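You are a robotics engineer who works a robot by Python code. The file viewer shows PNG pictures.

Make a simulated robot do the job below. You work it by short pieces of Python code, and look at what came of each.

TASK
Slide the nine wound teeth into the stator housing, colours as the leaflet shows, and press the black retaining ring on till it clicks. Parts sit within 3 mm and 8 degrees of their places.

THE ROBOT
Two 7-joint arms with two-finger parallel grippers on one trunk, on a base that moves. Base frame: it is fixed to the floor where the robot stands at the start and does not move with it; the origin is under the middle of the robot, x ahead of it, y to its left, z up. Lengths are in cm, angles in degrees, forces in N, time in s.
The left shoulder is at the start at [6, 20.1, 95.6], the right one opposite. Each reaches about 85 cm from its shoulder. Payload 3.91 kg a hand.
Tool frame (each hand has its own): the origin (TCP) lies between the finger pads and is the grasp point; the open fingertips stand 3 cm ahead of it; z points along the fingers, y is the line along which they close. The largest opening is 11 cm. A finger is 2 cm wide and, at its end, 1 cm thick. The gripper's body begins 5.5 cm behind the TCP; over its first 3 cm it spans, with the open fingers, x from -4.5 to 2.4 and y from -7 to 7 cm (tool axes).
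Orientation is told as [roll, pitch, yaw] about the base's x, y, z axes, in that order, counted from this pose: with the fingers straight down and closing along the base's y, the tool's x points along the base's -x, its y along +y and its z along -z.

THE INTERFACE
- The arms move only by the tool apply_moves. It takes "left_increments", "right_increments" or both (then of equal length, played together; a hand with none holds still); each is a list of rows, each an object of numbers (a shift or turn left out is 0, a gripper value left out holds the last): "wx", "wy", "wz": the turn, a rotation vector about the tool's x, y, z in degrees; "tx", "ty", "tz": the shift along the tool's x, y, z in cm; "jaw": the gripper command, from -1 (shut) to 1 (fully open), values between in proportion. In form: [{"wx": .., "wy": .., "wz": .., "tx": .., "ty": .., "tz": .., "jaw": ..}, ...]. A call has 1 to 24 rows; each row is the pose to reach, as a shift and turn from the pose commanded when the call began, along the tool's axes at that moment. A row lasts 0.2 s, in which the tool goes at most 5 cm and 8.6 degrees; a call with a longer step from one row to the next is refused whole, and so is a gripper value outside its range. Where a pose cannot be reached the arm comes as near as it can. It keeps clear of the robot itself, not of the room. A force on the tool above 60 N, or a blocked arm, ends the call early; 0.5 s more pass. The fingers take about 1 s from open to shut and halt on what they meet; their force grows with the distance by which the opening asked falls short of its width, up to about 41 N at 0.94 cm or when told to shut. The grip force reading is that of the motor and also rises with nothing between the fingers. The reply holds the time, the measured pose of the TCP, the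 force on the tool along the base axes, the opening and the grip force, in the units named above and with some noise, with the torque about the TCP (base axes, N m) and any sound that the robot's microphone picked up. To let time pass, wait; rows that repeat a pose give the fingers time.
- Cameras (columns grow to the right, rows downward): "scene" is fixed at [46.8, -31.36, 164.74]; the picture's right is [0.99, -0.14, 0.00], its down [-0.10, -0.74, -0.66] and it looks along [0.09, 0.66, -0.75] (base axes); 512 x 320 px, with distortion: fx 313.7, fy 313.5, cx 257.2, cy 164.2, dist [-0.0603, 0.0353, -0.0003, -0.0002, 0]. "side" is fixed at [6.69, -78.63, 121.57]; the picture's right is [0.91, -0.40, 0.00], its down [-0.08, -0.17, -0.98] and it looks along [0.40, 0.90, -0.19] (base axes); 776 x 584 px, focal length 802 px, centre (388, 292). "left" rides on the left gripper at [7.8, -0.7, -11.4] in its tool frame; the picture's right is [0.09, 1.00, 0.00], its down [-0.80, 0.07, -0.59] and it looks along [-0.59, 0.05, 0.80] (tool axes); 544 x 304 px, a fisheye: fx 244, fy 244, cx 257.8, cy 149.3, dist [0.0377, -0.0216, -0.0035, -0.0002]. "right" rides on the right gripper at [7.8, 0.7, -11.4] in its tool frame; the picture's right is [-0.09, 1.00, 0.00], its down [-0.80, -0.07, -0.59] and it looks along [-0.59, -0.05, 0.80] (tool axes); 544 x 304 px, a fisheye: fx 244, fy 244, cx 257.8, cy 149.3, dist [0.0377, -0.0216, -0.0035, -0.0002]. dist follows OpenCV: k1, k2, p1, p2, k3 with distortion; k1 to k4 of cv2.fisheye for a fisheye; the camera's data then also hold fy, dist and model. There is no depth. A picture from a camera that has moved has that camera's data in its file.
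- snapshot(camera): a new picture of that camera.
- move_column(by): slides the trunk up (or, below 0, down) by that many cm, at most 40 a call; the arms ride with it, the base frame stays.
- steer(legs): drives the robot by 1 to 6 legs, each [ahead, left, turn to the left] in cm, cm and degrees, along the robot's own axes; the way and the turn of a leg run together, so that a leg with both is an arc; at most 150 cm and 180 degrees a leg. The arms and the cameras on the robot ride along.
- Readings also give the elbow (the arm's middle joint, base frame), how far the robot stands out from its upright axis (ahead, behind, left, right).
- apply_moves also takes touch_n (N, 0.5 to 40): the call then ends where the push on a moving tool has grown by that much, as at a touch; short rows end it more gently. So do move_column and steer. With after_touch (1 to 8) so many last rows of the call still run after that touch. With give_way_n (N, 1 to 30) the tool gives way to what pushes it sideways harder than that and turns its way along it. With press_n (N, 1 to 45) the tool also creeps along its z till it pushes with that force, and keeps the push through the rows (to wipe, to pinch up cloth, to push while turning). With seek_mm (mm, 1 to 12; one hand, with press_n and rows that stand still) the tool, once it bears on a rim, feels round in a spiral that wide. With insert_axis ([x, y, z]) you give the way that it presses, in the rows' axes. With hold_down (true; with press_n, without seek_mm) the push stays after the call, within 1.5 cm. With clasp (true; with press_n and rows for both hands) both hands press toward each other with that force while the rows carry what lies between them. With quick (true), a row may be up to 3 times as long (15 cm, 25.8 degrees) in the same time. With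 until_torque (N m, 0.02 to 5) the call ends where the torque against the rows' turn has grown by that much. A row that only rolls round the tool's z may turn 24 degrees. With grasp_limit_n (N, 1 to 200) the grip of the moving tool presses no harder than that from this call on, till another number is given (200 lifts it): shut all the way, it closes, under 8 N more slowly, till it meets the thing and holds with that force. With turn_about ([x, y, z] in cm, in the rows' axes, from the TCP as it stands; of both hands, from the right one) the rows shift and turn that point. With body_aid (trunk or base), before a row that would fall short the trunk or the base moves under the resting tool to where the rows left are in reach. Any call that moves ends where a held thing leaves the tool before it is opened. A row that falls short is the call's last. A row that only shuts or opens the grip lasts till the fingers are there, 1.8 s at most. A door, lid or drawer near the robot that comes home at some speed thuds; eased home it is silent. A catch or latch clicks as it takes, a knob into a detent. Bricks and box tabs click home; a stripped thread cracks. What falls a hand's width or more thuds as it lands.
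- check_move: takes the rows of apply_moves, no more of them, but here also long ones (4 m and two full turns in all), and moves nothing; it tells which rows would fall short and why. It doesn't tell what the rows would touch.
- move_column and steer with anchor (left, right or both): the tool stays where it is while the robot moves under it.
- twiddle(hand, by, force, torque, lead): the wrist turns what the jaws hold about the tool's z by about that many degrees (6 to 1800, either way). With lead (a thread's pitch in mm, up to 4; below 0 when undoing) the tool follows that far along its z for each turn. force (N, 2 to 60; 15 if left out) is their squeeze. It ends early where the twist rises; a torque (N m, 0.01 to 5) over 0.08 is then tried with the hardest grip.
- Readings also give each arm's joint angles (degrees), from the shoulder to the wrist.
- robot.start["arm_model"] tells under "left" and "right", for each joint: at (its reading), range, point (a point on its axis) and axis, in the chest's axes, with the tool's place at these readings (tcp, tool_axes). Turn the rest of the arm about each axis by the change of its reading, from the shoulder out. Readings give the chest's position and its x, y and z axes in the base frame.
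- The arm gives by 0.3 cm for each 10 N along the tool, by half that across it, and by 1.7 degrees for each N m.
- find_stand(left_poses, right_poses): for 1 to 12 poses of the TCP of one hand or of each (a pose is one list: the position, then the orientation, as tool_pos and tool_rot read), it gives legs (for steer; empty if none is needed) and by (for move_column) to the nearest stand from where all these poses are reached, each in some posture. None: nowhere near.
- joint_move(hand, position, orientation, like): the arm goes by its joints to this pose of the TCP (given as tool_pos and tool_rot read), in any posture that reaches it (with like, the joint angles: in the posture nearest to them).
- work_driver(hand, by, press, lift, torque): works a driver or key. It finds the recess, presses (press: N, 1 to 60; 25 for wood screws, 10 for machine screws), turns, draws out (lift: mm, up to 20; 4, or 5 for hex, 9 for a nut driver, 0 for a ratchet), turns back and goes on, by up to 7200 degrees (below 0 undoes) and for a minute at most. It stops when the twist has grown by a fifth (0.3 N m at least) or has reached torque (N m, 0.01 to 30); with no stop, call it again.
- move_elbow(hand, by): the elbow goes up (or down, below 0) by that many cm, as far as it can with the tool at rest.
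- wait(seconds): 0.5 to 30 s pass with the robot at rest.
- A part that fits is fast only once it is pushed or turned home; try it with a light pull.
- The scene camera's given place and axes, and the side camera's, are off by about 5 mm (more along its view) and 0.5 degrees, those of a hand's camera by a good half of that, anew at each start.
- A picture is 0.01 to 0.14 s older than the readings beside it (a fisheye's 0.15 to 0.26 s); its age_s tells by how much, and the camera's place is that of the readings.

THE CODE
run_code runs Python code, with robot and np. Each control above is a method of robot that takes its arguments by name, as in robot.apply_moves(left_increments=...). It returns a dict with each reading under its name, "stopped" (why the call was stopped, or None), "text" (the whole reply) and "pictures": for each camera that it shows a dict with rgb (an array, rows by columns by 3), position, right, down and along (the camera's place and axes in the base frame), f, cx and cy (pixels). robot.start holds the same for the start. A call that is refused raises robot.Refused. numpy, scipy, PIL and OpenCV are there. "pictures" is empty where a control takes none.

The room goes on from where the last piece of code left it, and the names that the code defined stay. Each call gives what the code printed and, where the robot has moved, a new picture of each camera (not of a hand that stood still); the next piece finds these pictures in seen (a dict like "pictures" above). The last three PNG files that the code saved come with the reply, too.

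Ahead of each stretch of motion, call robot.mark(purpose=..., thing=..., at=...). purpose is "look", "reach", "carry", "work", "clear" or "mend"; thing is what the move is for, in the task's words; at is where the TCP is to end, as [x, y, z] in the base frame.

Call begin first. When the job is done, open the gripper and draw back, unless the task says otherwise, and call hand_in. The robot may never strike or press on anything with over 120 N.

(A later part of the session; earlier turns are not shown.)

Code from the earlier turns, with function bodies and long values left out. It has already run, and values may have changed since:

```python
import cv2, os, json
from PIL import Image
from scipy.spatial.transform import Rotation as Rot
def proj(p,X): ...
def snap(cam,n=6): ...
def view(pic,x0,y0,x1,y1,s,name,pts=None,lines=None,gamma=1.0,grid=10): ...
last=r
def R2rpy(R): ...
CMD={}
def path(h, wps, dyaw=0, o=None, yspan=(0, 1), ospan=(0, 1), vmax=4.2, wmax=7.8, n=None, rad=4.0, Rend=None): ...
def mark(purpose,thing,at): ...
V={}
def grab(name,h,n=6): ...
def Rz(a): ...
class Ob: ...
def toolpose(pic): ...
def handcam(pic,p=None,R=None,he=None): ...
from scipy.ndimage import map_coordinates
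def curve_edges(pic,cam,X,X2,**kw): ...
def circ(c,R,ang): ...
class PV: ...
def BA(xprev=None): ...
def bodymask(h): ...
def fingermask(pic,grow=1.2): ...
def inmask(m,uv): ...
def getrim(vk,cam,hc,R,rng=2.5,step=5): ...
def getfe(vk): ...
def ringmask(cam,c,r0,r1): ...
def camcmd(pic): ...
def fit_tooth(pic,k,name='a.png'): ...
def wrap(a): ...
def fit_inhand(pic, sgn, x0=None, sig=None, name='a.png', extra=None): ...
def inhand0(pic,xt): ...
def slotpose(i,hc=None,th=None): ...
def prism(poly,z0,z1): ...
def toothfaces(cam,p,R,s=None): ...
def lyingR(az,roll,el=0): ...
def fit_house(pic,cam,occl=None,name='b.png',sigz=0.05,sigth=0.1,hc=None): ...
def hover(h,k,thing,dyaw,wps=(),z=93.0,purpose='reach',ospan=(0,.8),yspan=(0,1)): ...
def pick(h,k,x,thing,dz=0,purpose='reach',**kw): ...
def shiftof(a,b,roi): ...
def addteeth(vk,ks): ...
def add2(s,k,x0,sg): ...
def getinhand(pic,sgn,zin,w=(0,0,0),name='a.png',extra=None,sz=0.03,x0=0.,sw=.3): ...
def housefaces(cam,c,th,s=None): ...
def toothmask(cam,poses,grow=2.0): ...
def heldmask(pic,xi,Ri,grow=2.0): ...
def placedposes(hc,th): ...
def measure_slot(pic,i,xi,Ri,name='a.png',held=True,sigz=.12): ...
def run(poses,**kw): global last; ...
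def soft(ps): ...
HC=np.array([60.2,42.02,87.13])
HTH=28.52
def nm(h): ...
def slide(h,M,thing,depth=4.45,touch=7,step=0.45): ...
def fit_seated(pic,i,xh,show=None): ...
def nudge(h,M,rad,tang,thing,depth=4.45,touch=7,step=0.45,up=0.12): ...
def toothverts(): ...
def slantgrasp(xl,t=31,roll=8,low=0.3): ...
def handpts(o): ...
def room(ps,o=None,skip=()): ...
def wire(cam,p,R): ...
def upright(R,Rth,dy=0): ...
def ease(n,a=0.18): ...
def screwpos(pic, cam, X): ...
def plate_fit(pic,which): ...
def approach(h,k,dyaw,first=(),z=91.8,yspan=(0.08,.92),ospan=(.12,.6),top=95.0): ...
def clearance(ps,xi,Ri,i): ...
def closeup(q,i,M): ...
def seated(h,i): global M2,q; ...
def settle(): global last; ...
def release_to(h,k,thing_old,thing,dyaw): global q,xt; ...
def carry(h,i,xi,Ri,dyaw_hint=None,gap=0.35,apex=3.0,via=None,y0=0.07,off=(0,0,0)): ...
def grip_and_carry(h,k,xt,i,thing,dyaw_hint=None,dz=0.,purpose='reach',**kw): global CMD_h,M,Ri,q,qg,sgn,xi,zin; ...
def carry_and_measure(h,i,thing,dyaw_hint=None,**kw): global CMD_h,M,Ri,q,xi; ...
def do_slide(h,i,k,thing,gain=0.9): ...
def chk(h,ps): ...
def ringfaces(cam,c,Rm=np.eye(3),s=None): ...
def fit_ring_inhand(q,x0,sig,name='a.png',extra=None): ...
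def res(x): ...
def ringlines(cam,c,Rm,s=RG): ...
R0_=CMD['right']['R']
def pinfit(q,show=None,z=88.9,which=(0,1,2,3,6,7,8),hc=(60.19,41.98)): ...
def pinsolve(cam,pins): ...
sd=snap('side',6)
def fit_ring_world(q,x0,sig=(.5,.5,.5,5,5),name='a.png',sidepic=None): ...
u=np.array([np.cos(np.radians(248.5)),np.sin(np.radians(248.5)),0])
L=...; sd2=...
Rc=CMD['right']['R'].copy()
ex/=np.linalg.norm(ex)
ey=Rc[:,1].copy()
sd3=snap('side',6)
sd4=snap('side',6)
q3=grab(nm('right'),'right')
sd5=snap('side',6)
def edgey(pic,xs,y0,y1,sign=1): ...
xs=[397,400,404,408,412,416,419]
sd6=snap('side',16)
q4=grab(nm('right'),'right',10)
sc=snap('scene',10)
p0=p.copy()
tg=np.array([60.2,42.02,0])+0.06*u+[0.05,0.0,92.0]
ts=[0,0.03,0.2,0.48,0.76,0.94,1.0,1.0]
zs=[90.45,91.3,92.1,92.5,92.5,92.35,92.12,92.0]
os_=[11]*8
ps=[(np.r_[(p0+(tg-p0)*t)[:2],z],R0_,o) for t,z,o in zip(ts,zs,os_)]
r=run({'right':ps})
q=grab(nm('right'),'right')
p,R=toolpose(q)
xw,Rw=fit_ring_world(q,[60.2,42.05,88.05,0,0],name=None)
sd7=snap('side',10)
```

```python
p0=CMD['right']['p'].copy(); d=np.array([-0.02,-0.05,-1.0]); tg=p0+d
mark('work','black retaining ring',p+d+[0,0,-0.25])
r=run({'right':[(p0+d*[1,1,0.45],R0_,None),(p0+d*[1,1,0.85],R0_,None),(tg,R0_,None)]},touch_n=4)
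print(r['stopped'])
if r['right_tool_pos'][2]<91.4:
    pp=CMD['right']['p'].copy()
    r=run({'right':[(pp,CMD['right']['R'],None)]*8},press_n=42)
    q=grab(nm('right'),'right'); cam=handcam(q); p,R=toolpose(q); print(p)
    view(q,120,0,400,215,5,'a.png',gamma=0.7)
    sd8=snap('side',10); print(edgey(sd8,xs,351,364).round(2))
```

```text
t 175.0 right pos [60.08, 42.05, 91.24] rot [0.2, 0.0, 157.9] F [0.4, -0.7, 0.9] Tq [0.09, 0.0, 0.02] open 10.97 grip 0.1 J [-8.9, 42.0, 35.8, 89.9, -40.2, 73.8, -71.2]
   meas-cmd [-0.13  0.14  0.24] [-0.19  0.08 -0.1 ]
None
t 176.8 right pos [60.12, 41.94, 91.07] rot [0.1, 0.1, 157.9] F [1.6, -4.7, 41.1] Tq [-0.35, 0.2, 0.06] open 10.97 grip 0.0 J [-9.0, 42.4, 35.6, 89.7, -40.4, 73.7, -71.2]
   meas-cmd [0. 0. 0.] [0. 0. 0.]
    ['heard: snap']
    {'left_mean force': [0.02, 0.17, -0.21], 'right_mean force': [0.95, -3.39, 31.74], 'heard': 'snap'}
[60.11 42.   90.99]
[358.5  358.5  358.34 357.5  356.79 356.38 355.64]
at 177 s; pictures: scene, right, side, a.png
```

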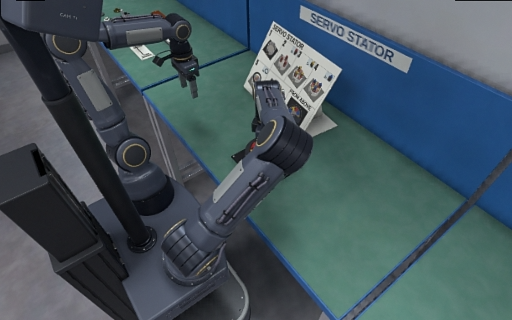

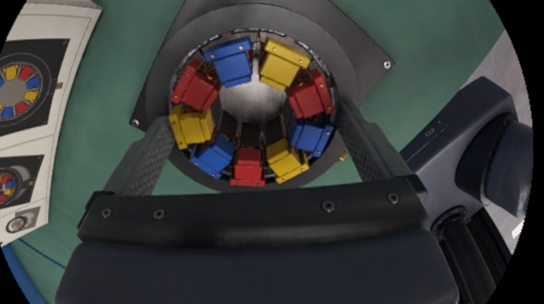

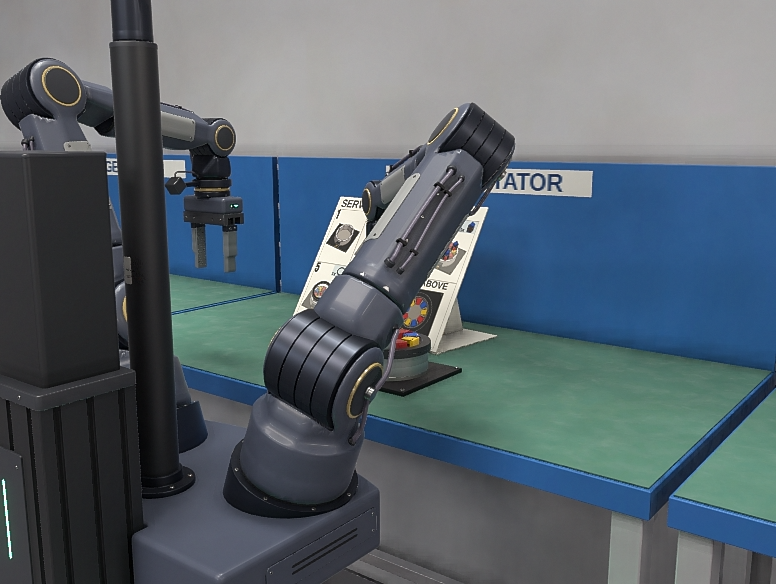

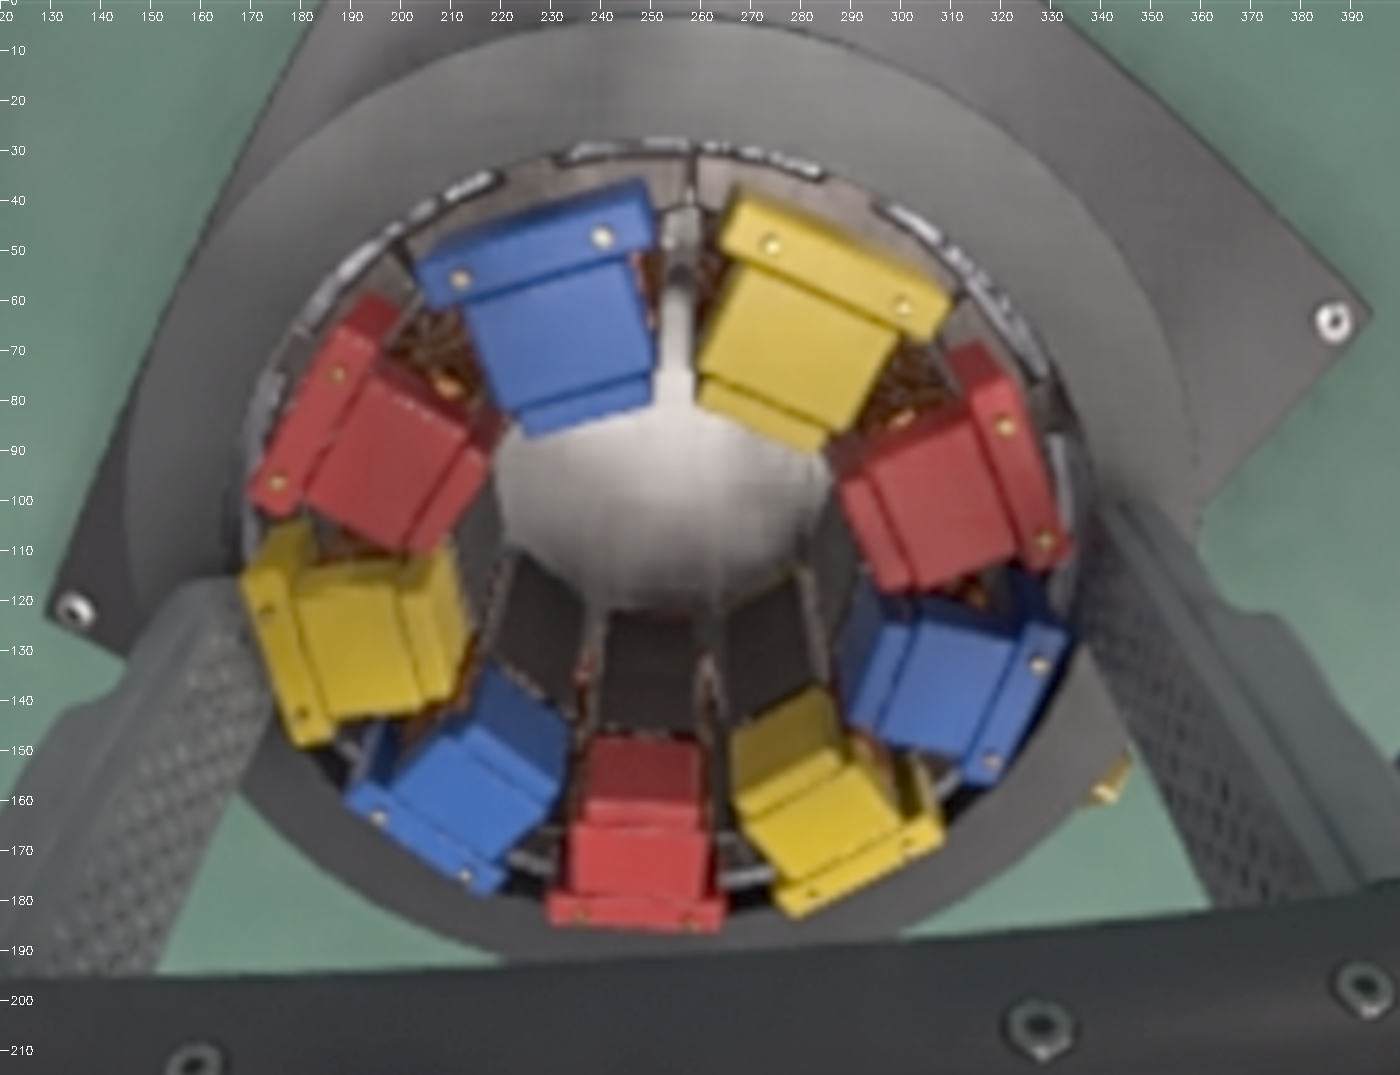

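```python
qh=V[[k for k in V if k.startswith('r')][-2]]; print(qh['meas'][0])
p0=CMD['right']['p'].copy(); Rc=CMD['right']['R'].copy()
mark('clear','black retaining ring',[60.15,42.05,92.25])
r=run({'right':[(p0+[0,0.03,1.0],Rc,None),(p0+[0,0.06,2.2],Rc,None),(p0+[0,0.08,2.85],Rc,None)]}); settle(); print(last.get('heard'))
q=grab(nm('right'),'right',10); cam=handcam(q); p,R=toolpose(q); print(p)
sd9=snap('side',10); print(edgey(sd9,xs,351,364).round(2))
xw3,Rw3=fit_ring_world(q,[60.2,42.05,87.95,0,0],name=None)
Image.fromarray(np.hstack([view(s_,140,0,370,200,4,None,gamma=0.6) for s_ in(qh,q)])).save('a.png')
```

```text
[60.15 42.05 92.17]
t 178.0 right pos [60.11, 42.12, 92.05] rot [0.2, 0.0, 157.9] F [-0.1, 0.5, 0.0] Tq [-0.01, 0.01, -0.04] open 10.97 grip 0.0 J [-9.4, 41.5, 35.8, 88.8, -39.5, 75.2, -71.7]
   meas-cmd [-0.01  0.1  -1.87] [-0.06  0.13 -0.  ]
None
[60.21 42.11 92.03]
[358.5  358.5  358.32 357.5  356.81 356.47 355.65]
ring [60.1  42.06 88.   -0.3  -0.95] [0.008, 0.007, 0.011, 0.12, 0.118] 0.322
at 179 s; pictures: scene, right, side, a.png
```

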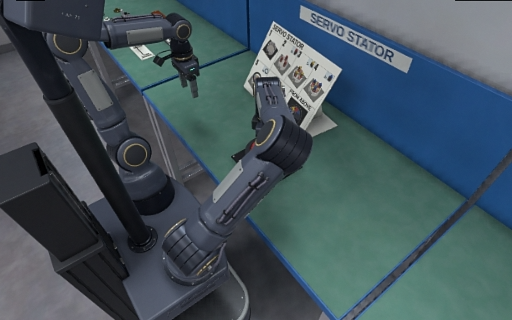

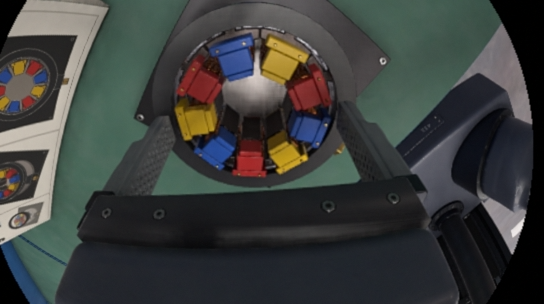

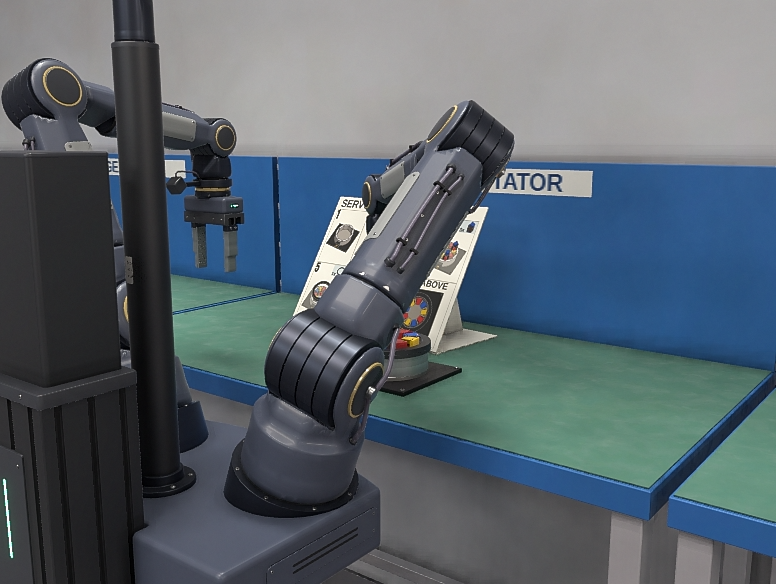

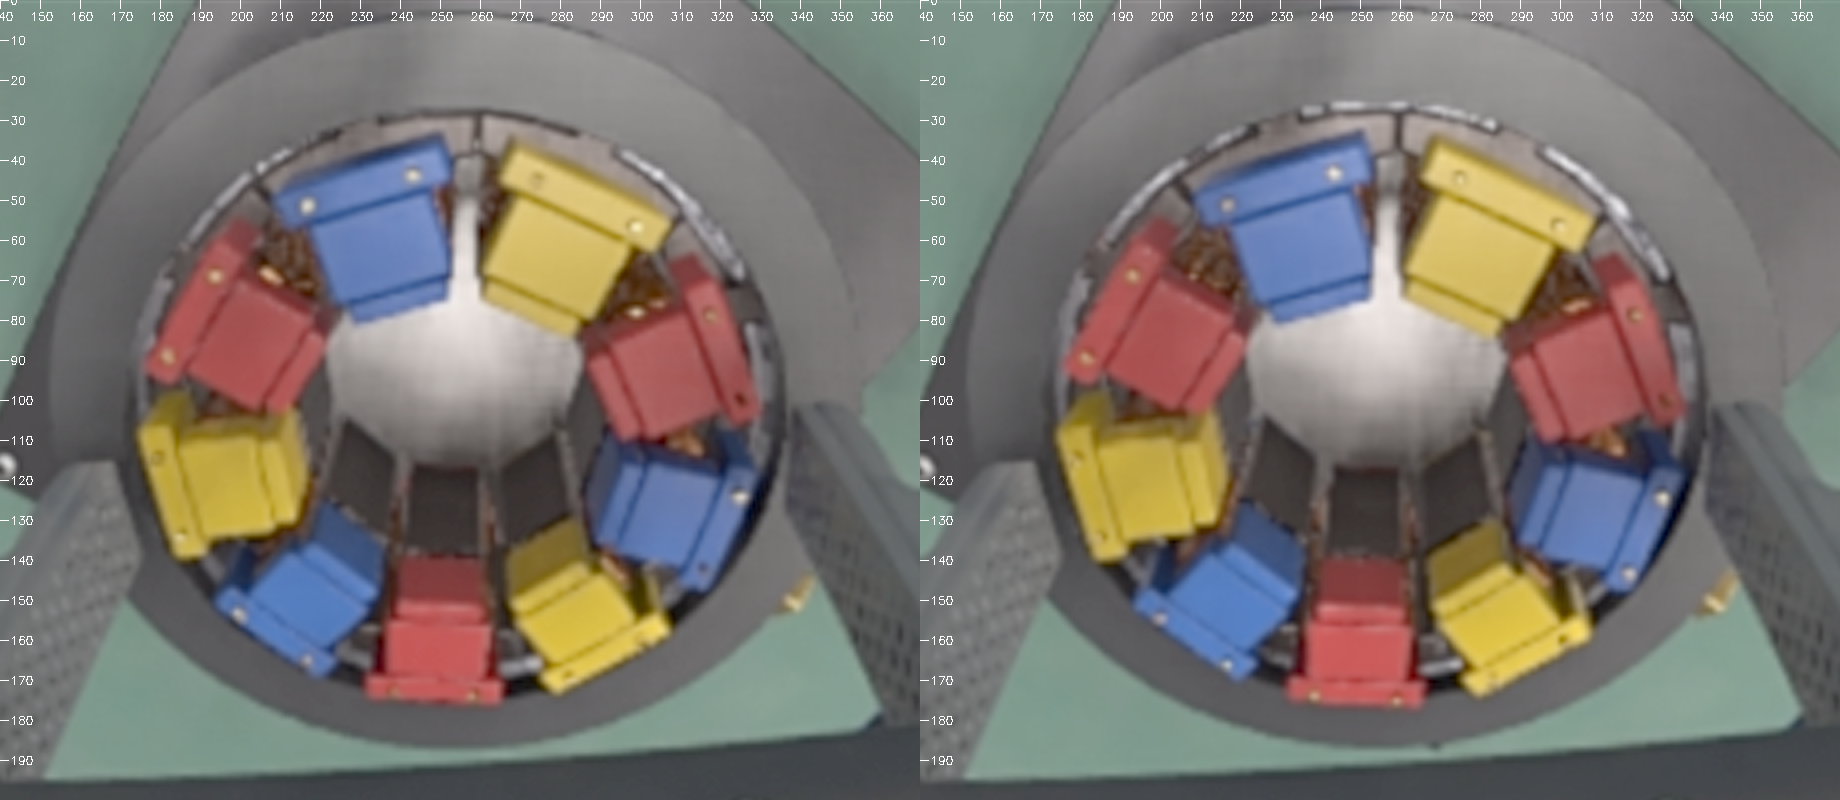

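```python
xh=np.r_[xw3[0],xw3[1],HC[2],HTH]
for i in range(9):
    try: fit_seated(q,i,xh)
    except Exception as e: print(i,e)
view(q,0,0,400,230,4,'a.png',gamma=0.7)
# the leaflet's top view, from the picture taken beside it
view(q4,0,60,130,250,7,'b.png',gamma=0.8)
```

```text
seated 0 r 4.12 [ 0.13 -0.15  1.63  0.45  0.28  0.01] 0.32
seated 1 r 4.0 [ 0.01 -0.16  1.63  0.65 -0.71  0.46] 0.36
seated 2 r 3.84 [-0.15 -0.1   1.63  0.09 -0.87 -0.45] 0.32
seated 3 r 3.83 [-0.16 -0.08  1.64 -0.21 -0.84  0.35] 0.26
seated 4 r 3.87 [-0.12  0.04  1.66 -0.54 -0.49 -0.18] 0.48
seated 5 r 3.88 [-0.11  0.1   1.61 -0.48  0.13  0.01] 0.5
seated 6 r 3.95 [-0.04  0.16  1.62  0.21 -0.1   0.34] 0.46
seated 7 r 4.14 [ 0.15  0.11  1.62 -0.43  0.72  0.11] 0.5
seated 8 r 4.12 [ 0.13 -0.04  1.55 -0.23  0.16 -0.77] 0.6
at 179 s; pictures: a.png, b.png
```

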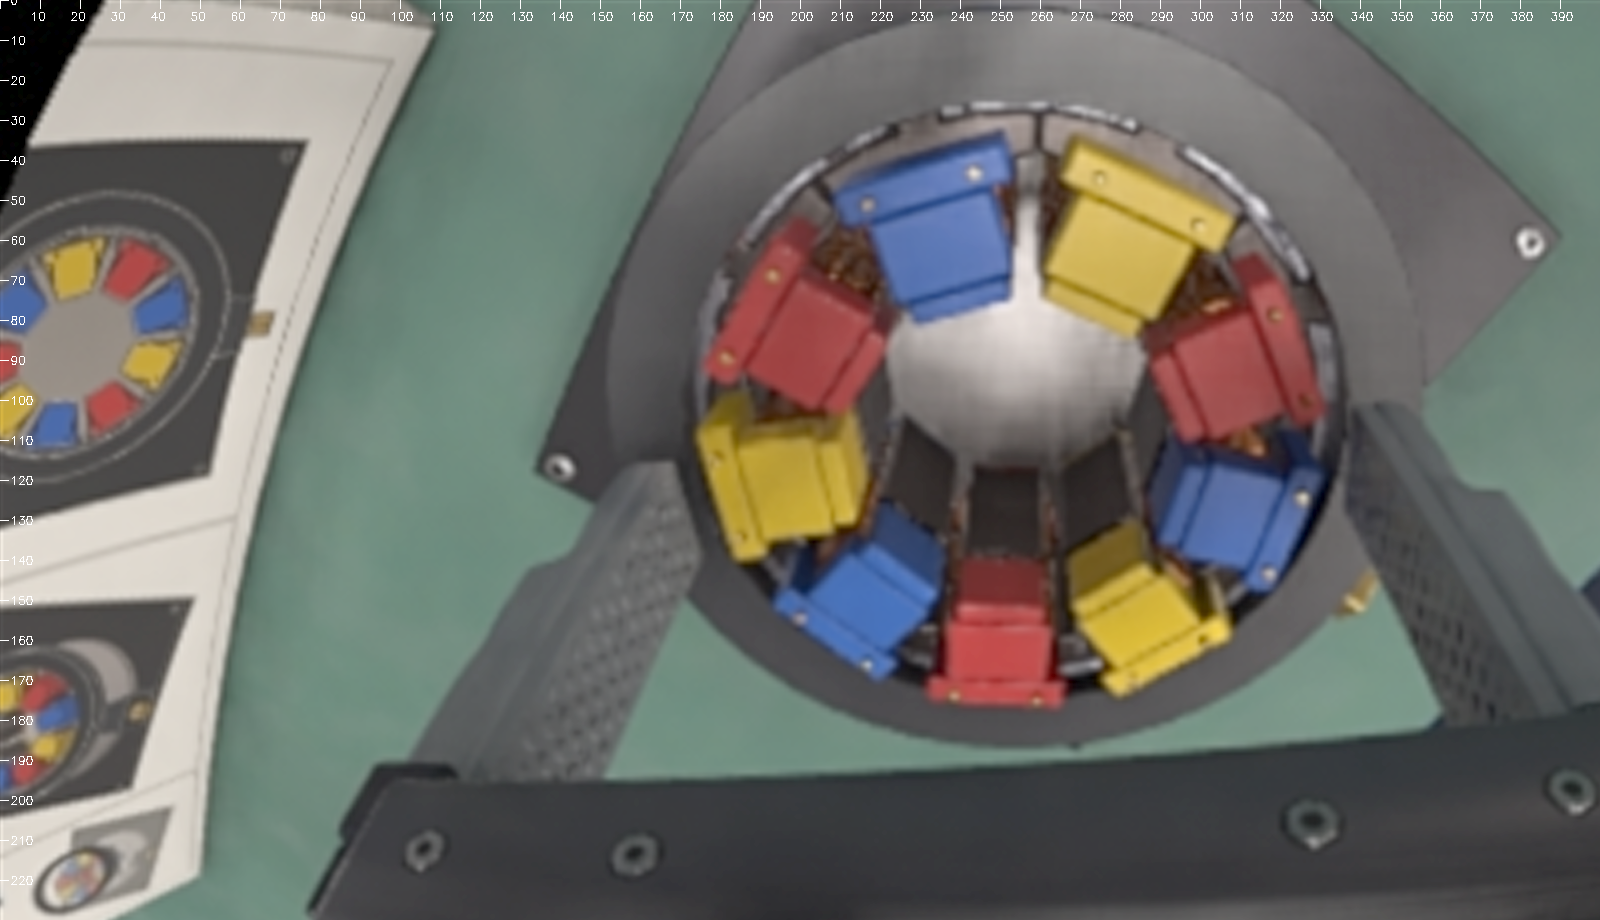

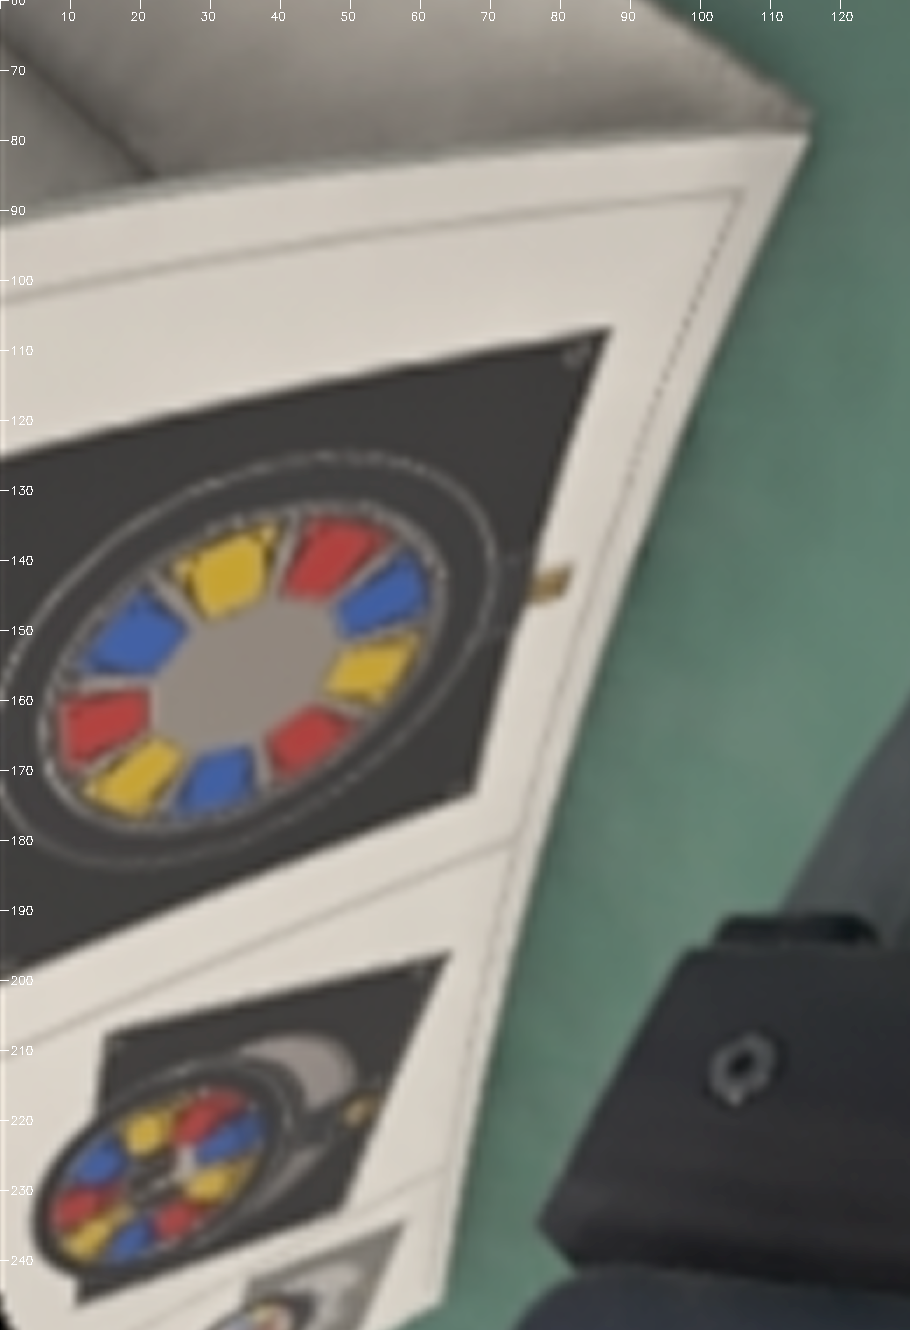

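```python
def ringedges(pic,c,r_,sign_inner):
    cam=handcam(pic); g=pic['rgb'].astype(np.float32); m=fingermask(pic,2.5); out={}
    for a in np.arange(0,360,4.):
        e=np.array([np.cos(np.radians(a)),np.sin(np.radians(a)),0]); t=np.linspace(-.3,.3,41); prof=[]
        ok=True
        for da in(-1.5,-.75,0,.75,1.5):
            e2=Rz(da)@e; uv=proj(cam,c+(r_+t)[:,None]*e2)
            if uv.min()<1 or m[np.round(uv[:,1]).astype(int),np.round(uv[:,0]).astype(int)].min()<.5: ok=False;break
            prof.append(np.stack([map_coordinates(g[...,k],[uv[:,1],uv[:,0]],order=1) for k in range(3)],-1))
        if ok: out[a]=np.mean(prof,0)
    return out
# differential: register the two pictures on the static parts, then look at the shift of the ring's edges
def grey(p_): return cv2.GaussianBlur(p_['rgb'].astype(np.float32).mean(2),(0,0),.7)
from scipy.optimize import least_squares
def pinspx(pic):
    cam=handcam(pic); rgb=pic['rgb'].astype(np.float32); out=[]
    return out
c1=handcam(qh); c2=handcam(q)
# static points: cap tops (z=88.75) and plate (82.83), iron tops (87.2)
X=[]
for i in range(9):
    for a in np.linspace(-1.3,1.3,14):
        for b in np.linspace(-1.35,1.35,14):
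            X.append(np.array([60.22,42.02,88.7])+Rz(HTH+40*i)@[3.99+a,b*(0.62+0.38*(a+1.3)/2.6),0])
X=np.array(X); uv1=proj(c1,X)
pN=np.array([57.5,30.56,82.83]); pF=np.array([62.8,53.35,82.83]); gx=np.mgrid[-1:1.01:.1,-1:1.01:.1,0:1].reshape(3,-1).T
X=np.vstack([X,pN+gx,pF+gx]); uv1=proj(c1,X)
def smp(pic,uv):
    g=cv2.GaussianBlur(pic['rgb'].astype(np.float32),(0,0),.7); return np.stack([map_coordinates(g[...,k],[uv[:,1],uv[:,0]],order=3) for k in range(3)],-1)
I1=smp(qh,uv1); p,R=toolpose(q)
def cam2(x): return handcam(q,p+x[:3],Rot.from_rotvec(x[3:6],degrees=True).as_matrix()@R)
s=least_squares(lambda x:np.r_[(smp(q,proj(cam2(x),X))*x[6]-I1).ravel(),x[3:6]*60],[0,0,0,0,0,0,1.],diff_step=None,x_scale=[.05]*3+[.2]*3+[.02],loss='soft_l1',f_scale=8,jac='3-point')
print(s.x); c2=cam2(s.x)
def prof(pic,cam,c,r_,a):
    t=np.linspace(-.35,.35,57); P_=[]
    for da in np.linspace(-5,5,11):
        e=Rz(a+da)@[1,0,0]; P_.append(smp(pic,proj(cam,c+(r_+t)[:,None]*e)))
    return t,np.mean(P_,0)
c=np.array([60.15,42.0,88.05]); m=fingermask(q,2.5); rows=[]
for r_ in(7.17,5.76):
    for a in np.arange(0,360,12.):
        uv=proj(c1,c+r_*(Rz(a)@[1,0,0]))[0]
        uvs=proj(c1,np.array([c+(r_+k)*(Rz(a+d_)@[1,0,0]) for k in(-.35,.35) for d_ in(-5,5)]))
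        if uvs.min()<0 or m[uvs[:,1].astype(int),uvs[:,0].astype(int)].min()<.5: continue
        if r_<6 and not(a>255 or a<50): continue
        def ed(pic,cam):
            t,P_=prof(pic,cam,c,r_,a); d=np.linalg.norm(np.gradient(P_,axis=0),axis=1)
            if r_<6: d=np.clip(np.gradient(P_.mean(1)),0,None)
            k=d.argmax(); w=np.clip(d-0.5*d[k],0,None)*(abs(t-t[k])<.12); return (w*t).sum()/w.sum(),d[k]
        (e1,s1),(e2,s2)=ed(qh,c1),ed(q,c2)
        Pt=c+r_*(Rz(a)@[1,0,0]); v=Pt-c1['position']; k=(v@(Rz(a)@[1,0,0]))/-v[2]
        rows.append((r_,a,e2-e1,k,min(s1,s2))); print(r_,a,round(e1,3),round(e2-e1,3),'dz sens',round(k,2),'contrast',round(min(s1,s2),2))
for n_,s_ in (('pre',sd7),('post',sd9),('first snap',sd2)):
    print(n_,'bottom',edgey(s_,[393,398,404,410,416,421,424],349,364).round(2),'top',edgey(s_,[396,404,412,420,424,427],338,354,-1).round(2))
Image.fromarray(np.hstack([view(s_,380,322,440,365,13,None,gamma=0.6) for s_ in(sd7,sd9)])).save('a.png')
```

```text
[-0.08  0.    0.02 -0.09  0.   -0.04  0.97]
7.17 0.0 -0.045 0.034 dz sens 0.03 contrast 3.93
7.17 12.0 -0.052 0.037 dz sens 0.09 contrast 2.05
7.17 24.0 0.209 0.001 dz sens 0.17 contrast 3.88
7.17 36.0 0.244 0.001 dz sens 0.26 contrast 3.85
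7.17 48.0 0.033 0.01 dz sens 0.36 contrast 2.22
7.17 108.0 0.11 -0.105 dz sens 0.85 contrast 3.97
7.17 120.0 0.112 -0.109 dz sens 0.92 contrast 3.83
7.17 132.0 0.126 -0.138 dz sens 0.96 contrast 3.69
7.17 180.0 0.137 -0.159 dz sens 0.93 contrast 3.33
7.17 192.0 0.127 -0.147 dz sens 0.87 contrast 3.16
7.17 204.0 0.123 -0.135 dz sens 0.79 contrast 3.35
7.17 264.0 -0.014 -0.038 dz sens 0.28 contrast 0.62
7.17 276.0 -0.002 -0.017 dz sens 0.18 contrast 2.24
7.17 288.0 -0.017 -0.005 dz sens 0.1 contrast 2.76
7.17 300.0 -0.042 0.013 dz sens 0.04 contrast 2.97
7.17 312.0 -0.05 0.022 dz sens -0.01 contrast 3.88
5.76 0.0 -0.116 0.013 dz sens -0.07 contrast 4.43
5.76 12.0 -0.156 0.021 dz sens -0.01 contrast 5.48
5.76 24.0 -0.198 0.011 dz sens 0.07 contrast 1.23
5.76 36.0 -0.284 0.008 dz sens 0.16 contrast 2.44
5.76 48.0 -0.331 -0.01 dz sens 0.27 contrast 1.06
5.76 264.0 0.063 -0.026 dz sens 0.18 contrast 2.12
5.76 276.0 0.057 -0.283 dz sens 0.09 contrast 2.22
5.76 288.0 -0.281 -0.004 dz sens 0.01 contrast 3.59
5.76 300.0 -0.126 -0.001 dz sens -0.06 contrast 9.04
5.76 312.0 0.014 -0.09 dz sens -0.1 contrast 1.22
5.76 324.0 -0.003 -0.049 dz sens -0.13 contrast 4.96
5.76 336.0 -0.019 -0.044 dz sens -0.13 contrast 2.99
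5.76 348.0 -0.0 0.006 dz sens -0.11 contrast 1.56
pre bottom [358.62 357.87 357.5  356.51 355.74 354.13 352.91] top [342.88 339.5  340.14 346.48 344.96 343.57]
post bottom [358.54 358.5  358.32 357.51 356.47 354.7  353.58] top [342.73 339.46 340.18 346.92 345.75 344.25]
first snap bottom [358.59 358.5  358.33 357.52 356.42 354.65 353.6 ] top [350.21 339.75 340.23 346.99 345.74 344.23]
at 179 s; pictures: a.png
```

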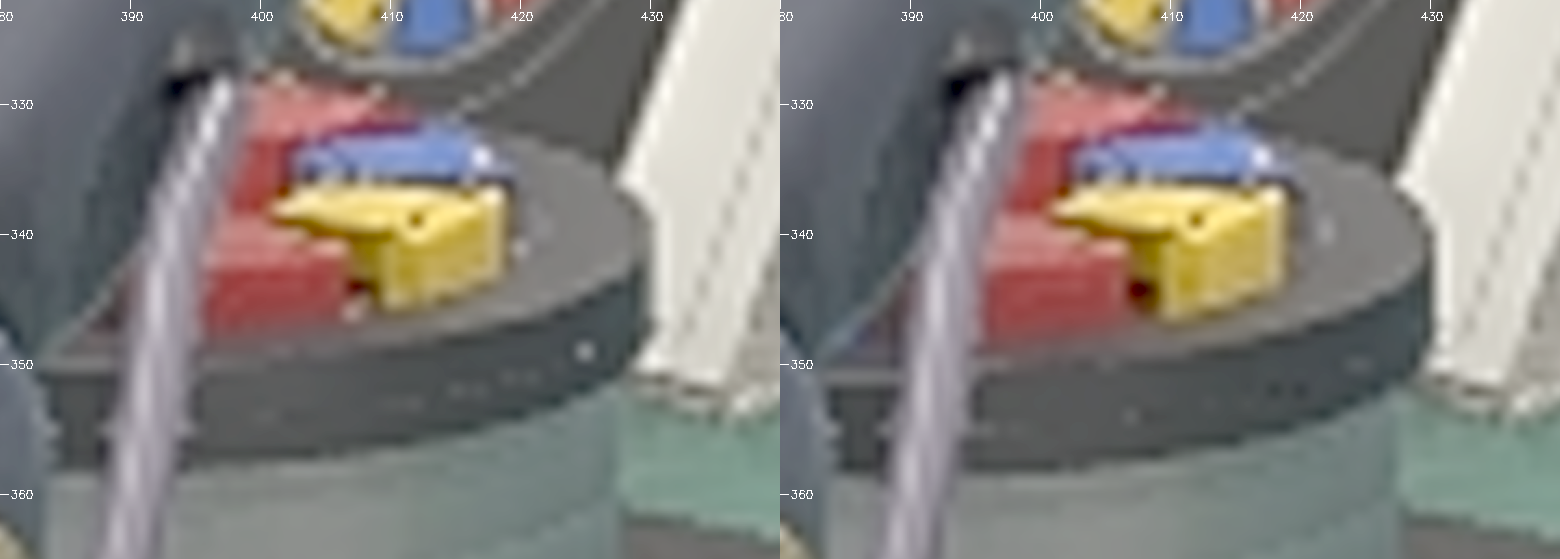

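```python
p,R=toolpose(q); CMD['right']['p']=p.copy(); CMD['right']['R']=Rc=R0_.copy(); p0=p.copy()
tg=np.array([65.68,39.82,91.2])
ts=[0.06,0.26,0.55,0.82,0.97,1.0]; zs=[92.2,92.3,92.2,91.85,91.4,91.2]
ps=[(np.r_[(p0+(tg-p0)*t)[:2],z],Rc,None) for t,z in zip(ts,zs)]
chk('right',ps)
mark('reach','black retaining ring',tg)
r=run({'right':ps}); settle()
q=grab(nm('right'),'right'); cam=handcam(q); p,R=toolpose(q); print(p,last['right_opening'])
xw2,Rw2=fit_ring_world(q,[60.2,42.03,87.95,0,0],sig=(.5,.5,.1,.1,.1),name=None)
print('ring centre in tool',R.T@(xw2[:3]-p))
view(q,120,30,400,215,5,'a.png',gamma=0.7)
```

```text
t 180.1 right pos [65.51, 39.7, 91.15] rot [0.2, 0.0, 157.9] F [-0.7, -0.1, 0.7] Tq [-0.02, -0.02, -0.01] open 10.97 grip 0.0 J [-3.4, 41.4, 34.5, 86.3, -40.4, 75.0, -79.7]
   meas-cmd [-0.17 -0.12 -0.05] [-0.19  0.08 -0.1 ]
[65.55 39.81 91.18] 10.97
ring [60.3  42.1  88.02 -0.03 -0.01] [0.013, 0.009, 0.026, 0.094, 0.097] 0.088
ring centre in tool [-5.72 -0.15  3.16]
at 181 s; pictures: scene, right, side, a.png
```

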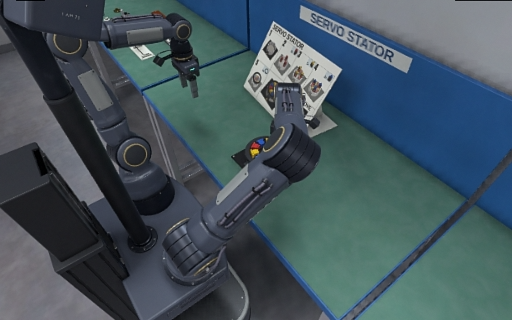

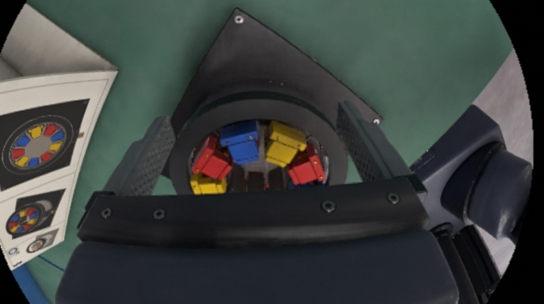

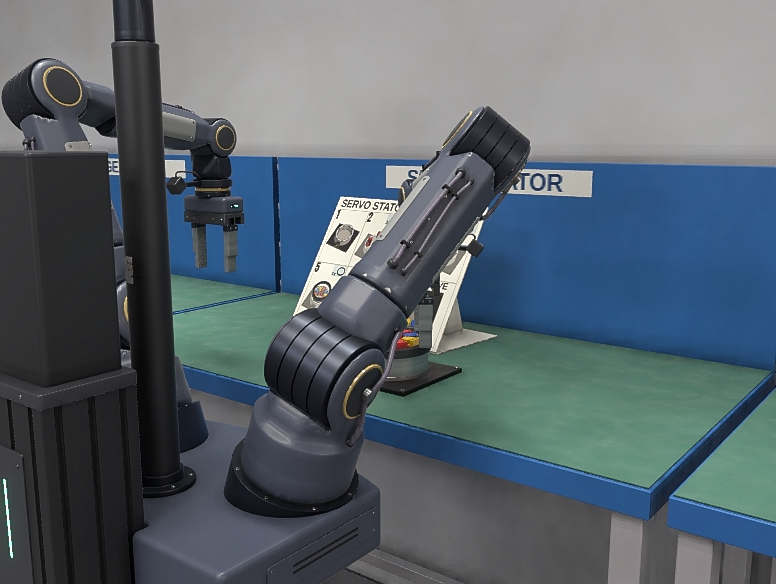

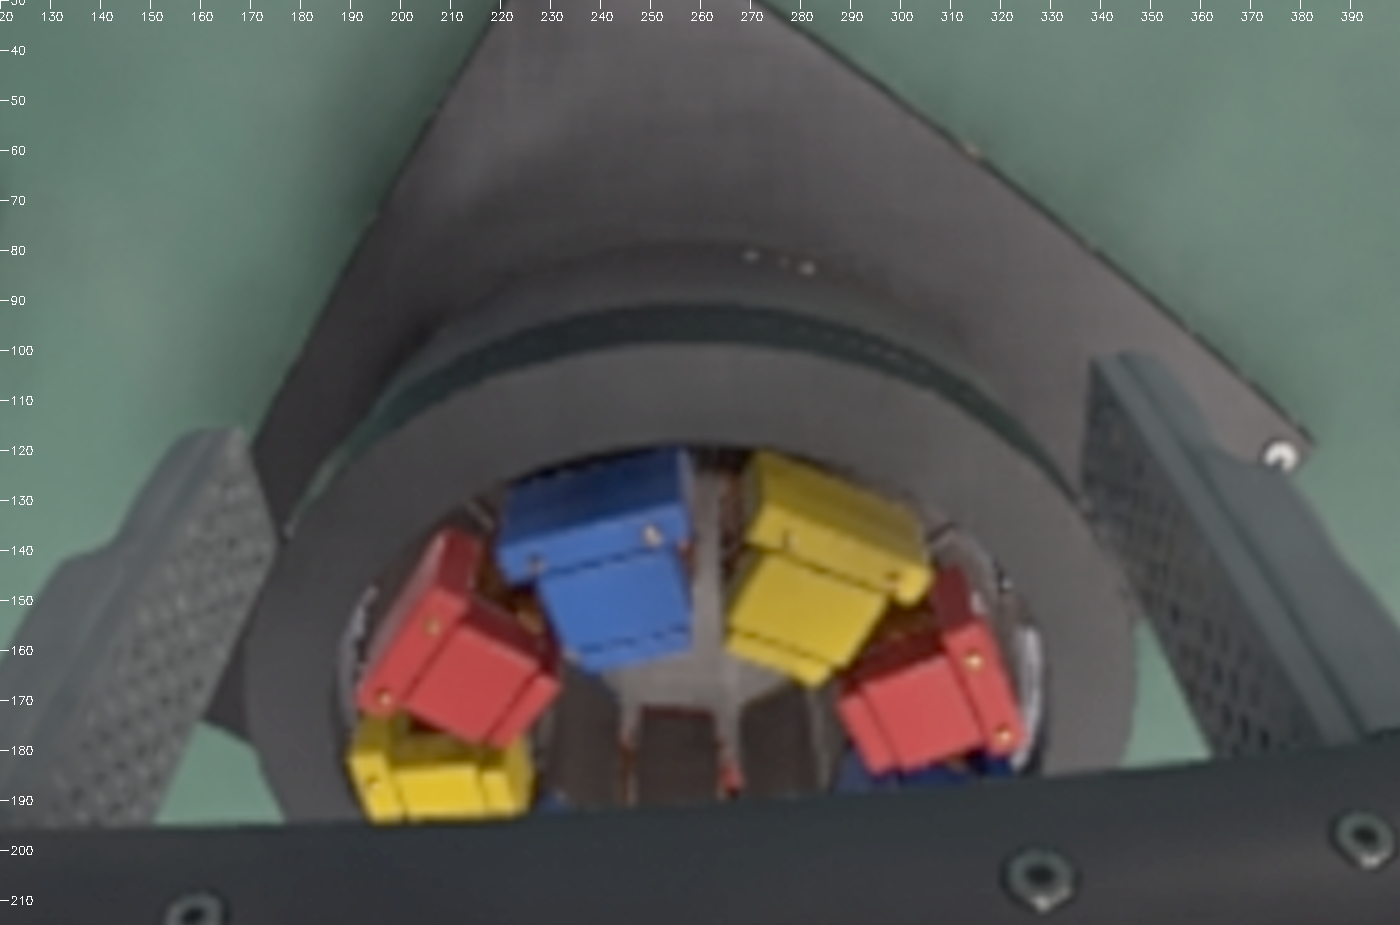

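```python
p0=CMD['right']['p'].copy()
d=-0.13*ey+0.26*ex+[0,0,-1.13]; tg=p0+d
mark('reach','black retaining ring',tg)
r=run({'right':[(p0+d*[1,1,0.08],Rc,None),(p0+d*[1,1,0.45],Rc,None),(p0+d*[1,1,0.85],Rc,None),(tg,Rc,None)]},touch_n=3)
print(r['stopped'])
if r['stopped'] is None:
    r=run({'right':[(tg,Rc,9.9),(tg,Rc,9.9)]})
    q=grab(nm('right'),'right'); view(q,120,30,400,215,5,'a.png',gamma=0.7)
    sd10=snap('side',10); print(edgey(sd10,xs,351,364).round(2))
```

```text
t 181.7 right pos [65.8, 39.89, 90.13] rot [0.2, 0.0, 157.9] F [0.4, -1.1, -0.5] Tq [-0.02, 0.03, -0.02] open 10.97 grip 0.1 J [-3.2, 42.4, 33.9, 86.6, -41.1, 73.7, -79.6]
   meas-cmd [-0.17  0.05  0.06] [-0.19  0.08 -0.1 ]
None
t 182.7 right pos [65.94, 39.77, 90.17] rot [0.0, 0.1, 157.9] F [3.4, -0.9, 0.9] Tq [0.0, -0.06, 0.04] open 9.99 grip 3.8 J [-3.1, 42.4, 33.9, 86.6, -41.2, 73.8, -79.6]
   meas-cmd [-0.03 -0.07  0.1 ] [-0.04 -0.09 -0.1 ]
    {'left_mean force': [-0.11, 0.03, 0.18], 'right_mean force': [1.19, -0.82, 0.36]}
[358.5  358.5  358.31 357.5  356.8  356.11 355.25]
at 183 s; pictures: scene, right, side, a.png
```

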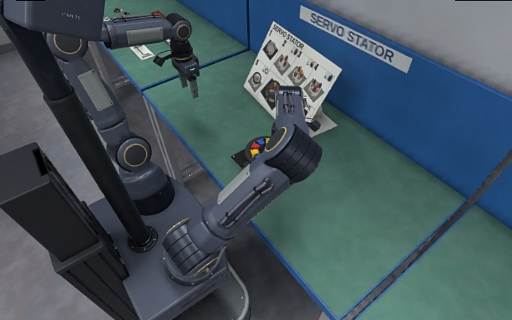

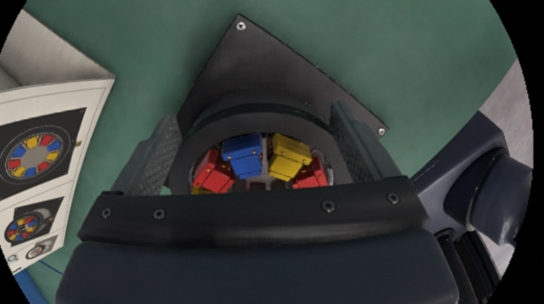

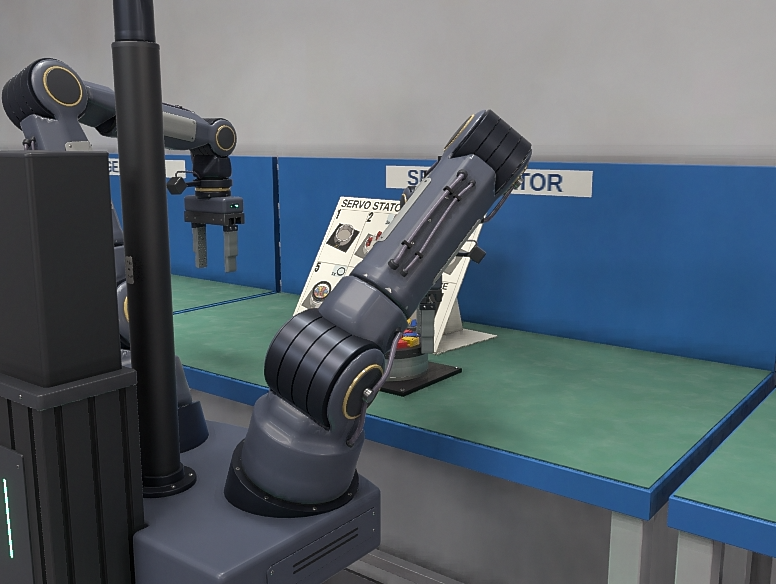

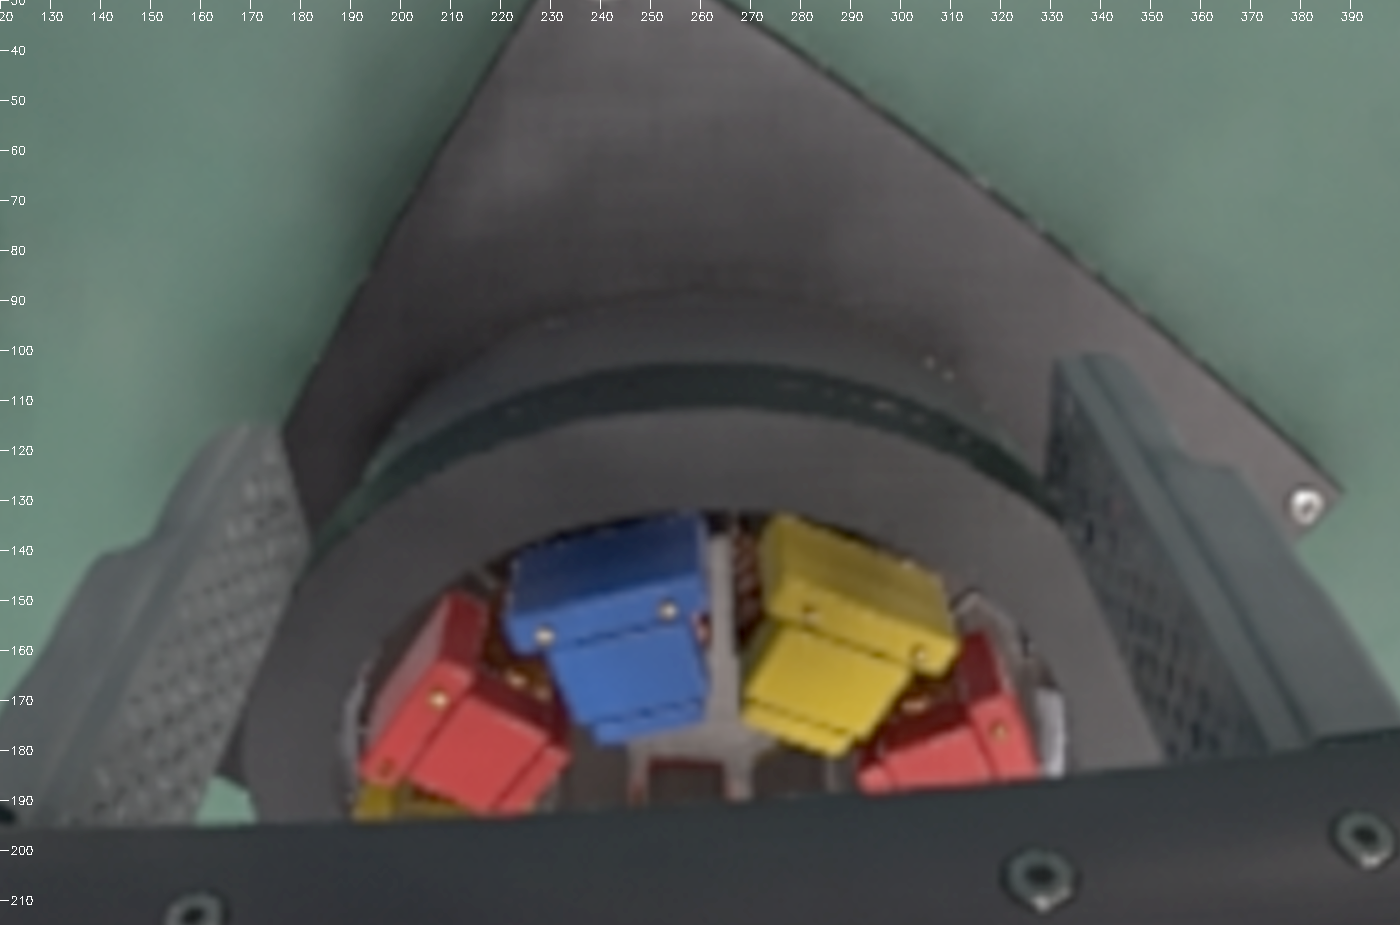

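```python
p0=CMD['right']['p'].copy(); tg=p0+[0,0.03,0.19]
mark('work','black retaining ring',tg)
r=run({'right':[(p0+[0,0.015,0.1],Rc,None),(tg,Rc,None)]}); print(r['stopped'])
settle(); print(last['right_mean force'],last['right_grip_force'],last['right_tool_pos'],last.get('heard'))
sd11=snap('side',10); print(edgey(sd11,xs,351,364).round(2))
```

```text
t 183.3 right pos [65.95, 39.78, 90.18] rot [0.1, 0.1, 158.0] F [1.5, -2.5, -3.5] Tq [0.0, -0.06, 0.13] open 9.99 grip 3.2 J [-3.2, 42.4, 33.8, 86.5, -41.2, 73.9, -79.7]
   meas-cmd [-0.02 -0.09 -0.08] [-0.13 -0.06 -0.  ]
None
[1.7, -1.96, -2.14] 1.4 [65.97, 39.78, 90.21] None
[358.5  358.47 358.29 357.5  356.81 356.1  355.32]
at 184 s; pictures: scene, side
```

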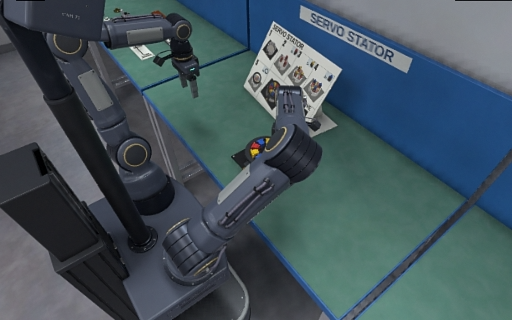

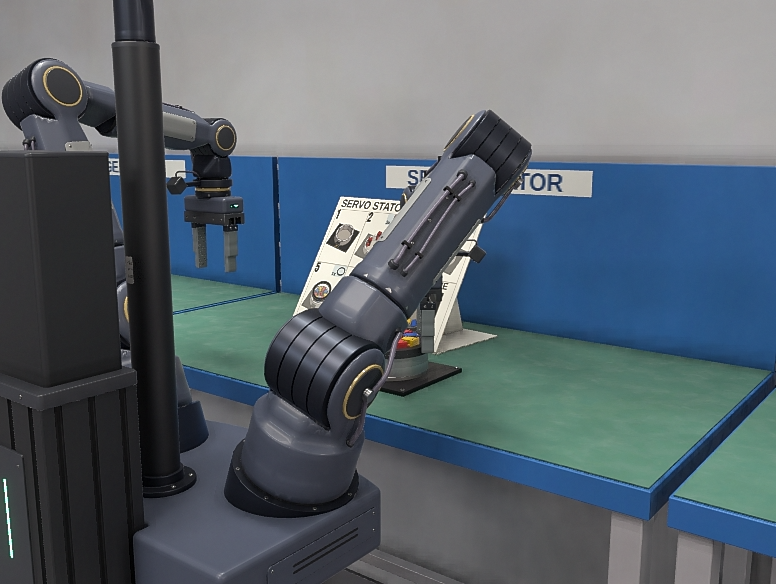

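```python
p0=CMD['right']['p'].copy(); tg=np.array([69.,25.,103.])
CMD['right']['o']=11.0
ps=path('right',[p0+1.0*ex+[0,0,7],tg],rad=4.0)
ps=[(p0,Rc,11.0)]+ps
for a in ps: print(a[0].round(2),a[2])
chk('right',ps); print(room(ps,11))
mark('clear','black retaining ring',tg)
r=run({'right':ps}); print(r['stopped'],r.get('heard'))
sd12=snap('side',10); print(edgey(sd12,xs,351,364).round(2))
sc=snap('scene',10)
view(sc,215,110,310,190,11,'a.png',gamma=0.75)
view(sd12,330,300,480,410,7,'b.png',gamma=0.7)
```

```text
[65.97 39.87 90.26] 11.0
[66.17 39.79 91.78] None
[66.68 39.35 95.44] None
[67.27 36.88 98.21] None
[67.79 33.37 99.69] None
[ 68.3   29.83 101.09] None
[ 68.8   26.39 102.45] None
[ 69.  25. 103.] None
{'house': 0.5}
t 186.1 right pos [69.2, 24.72, 103.04] rot [-0.1, -0.1, 158.1] F [0.1, 0.1, 1.2] Tq [-0.02, -0.02, 0.01] open 11.01 grip 0.0 J [13.4, 17.7, 36.9, 87.3, -28.9, 87.1, -102.8]
   meas-cmd [ 0.2  -0.28  0.04] [0.13 0.06 0.1 ]
None None
[358.5  358.5  358.34 357.5  356.81 356.47 355.61]
at 186 s; pictures: scene, right, side, a.png, b.png
```

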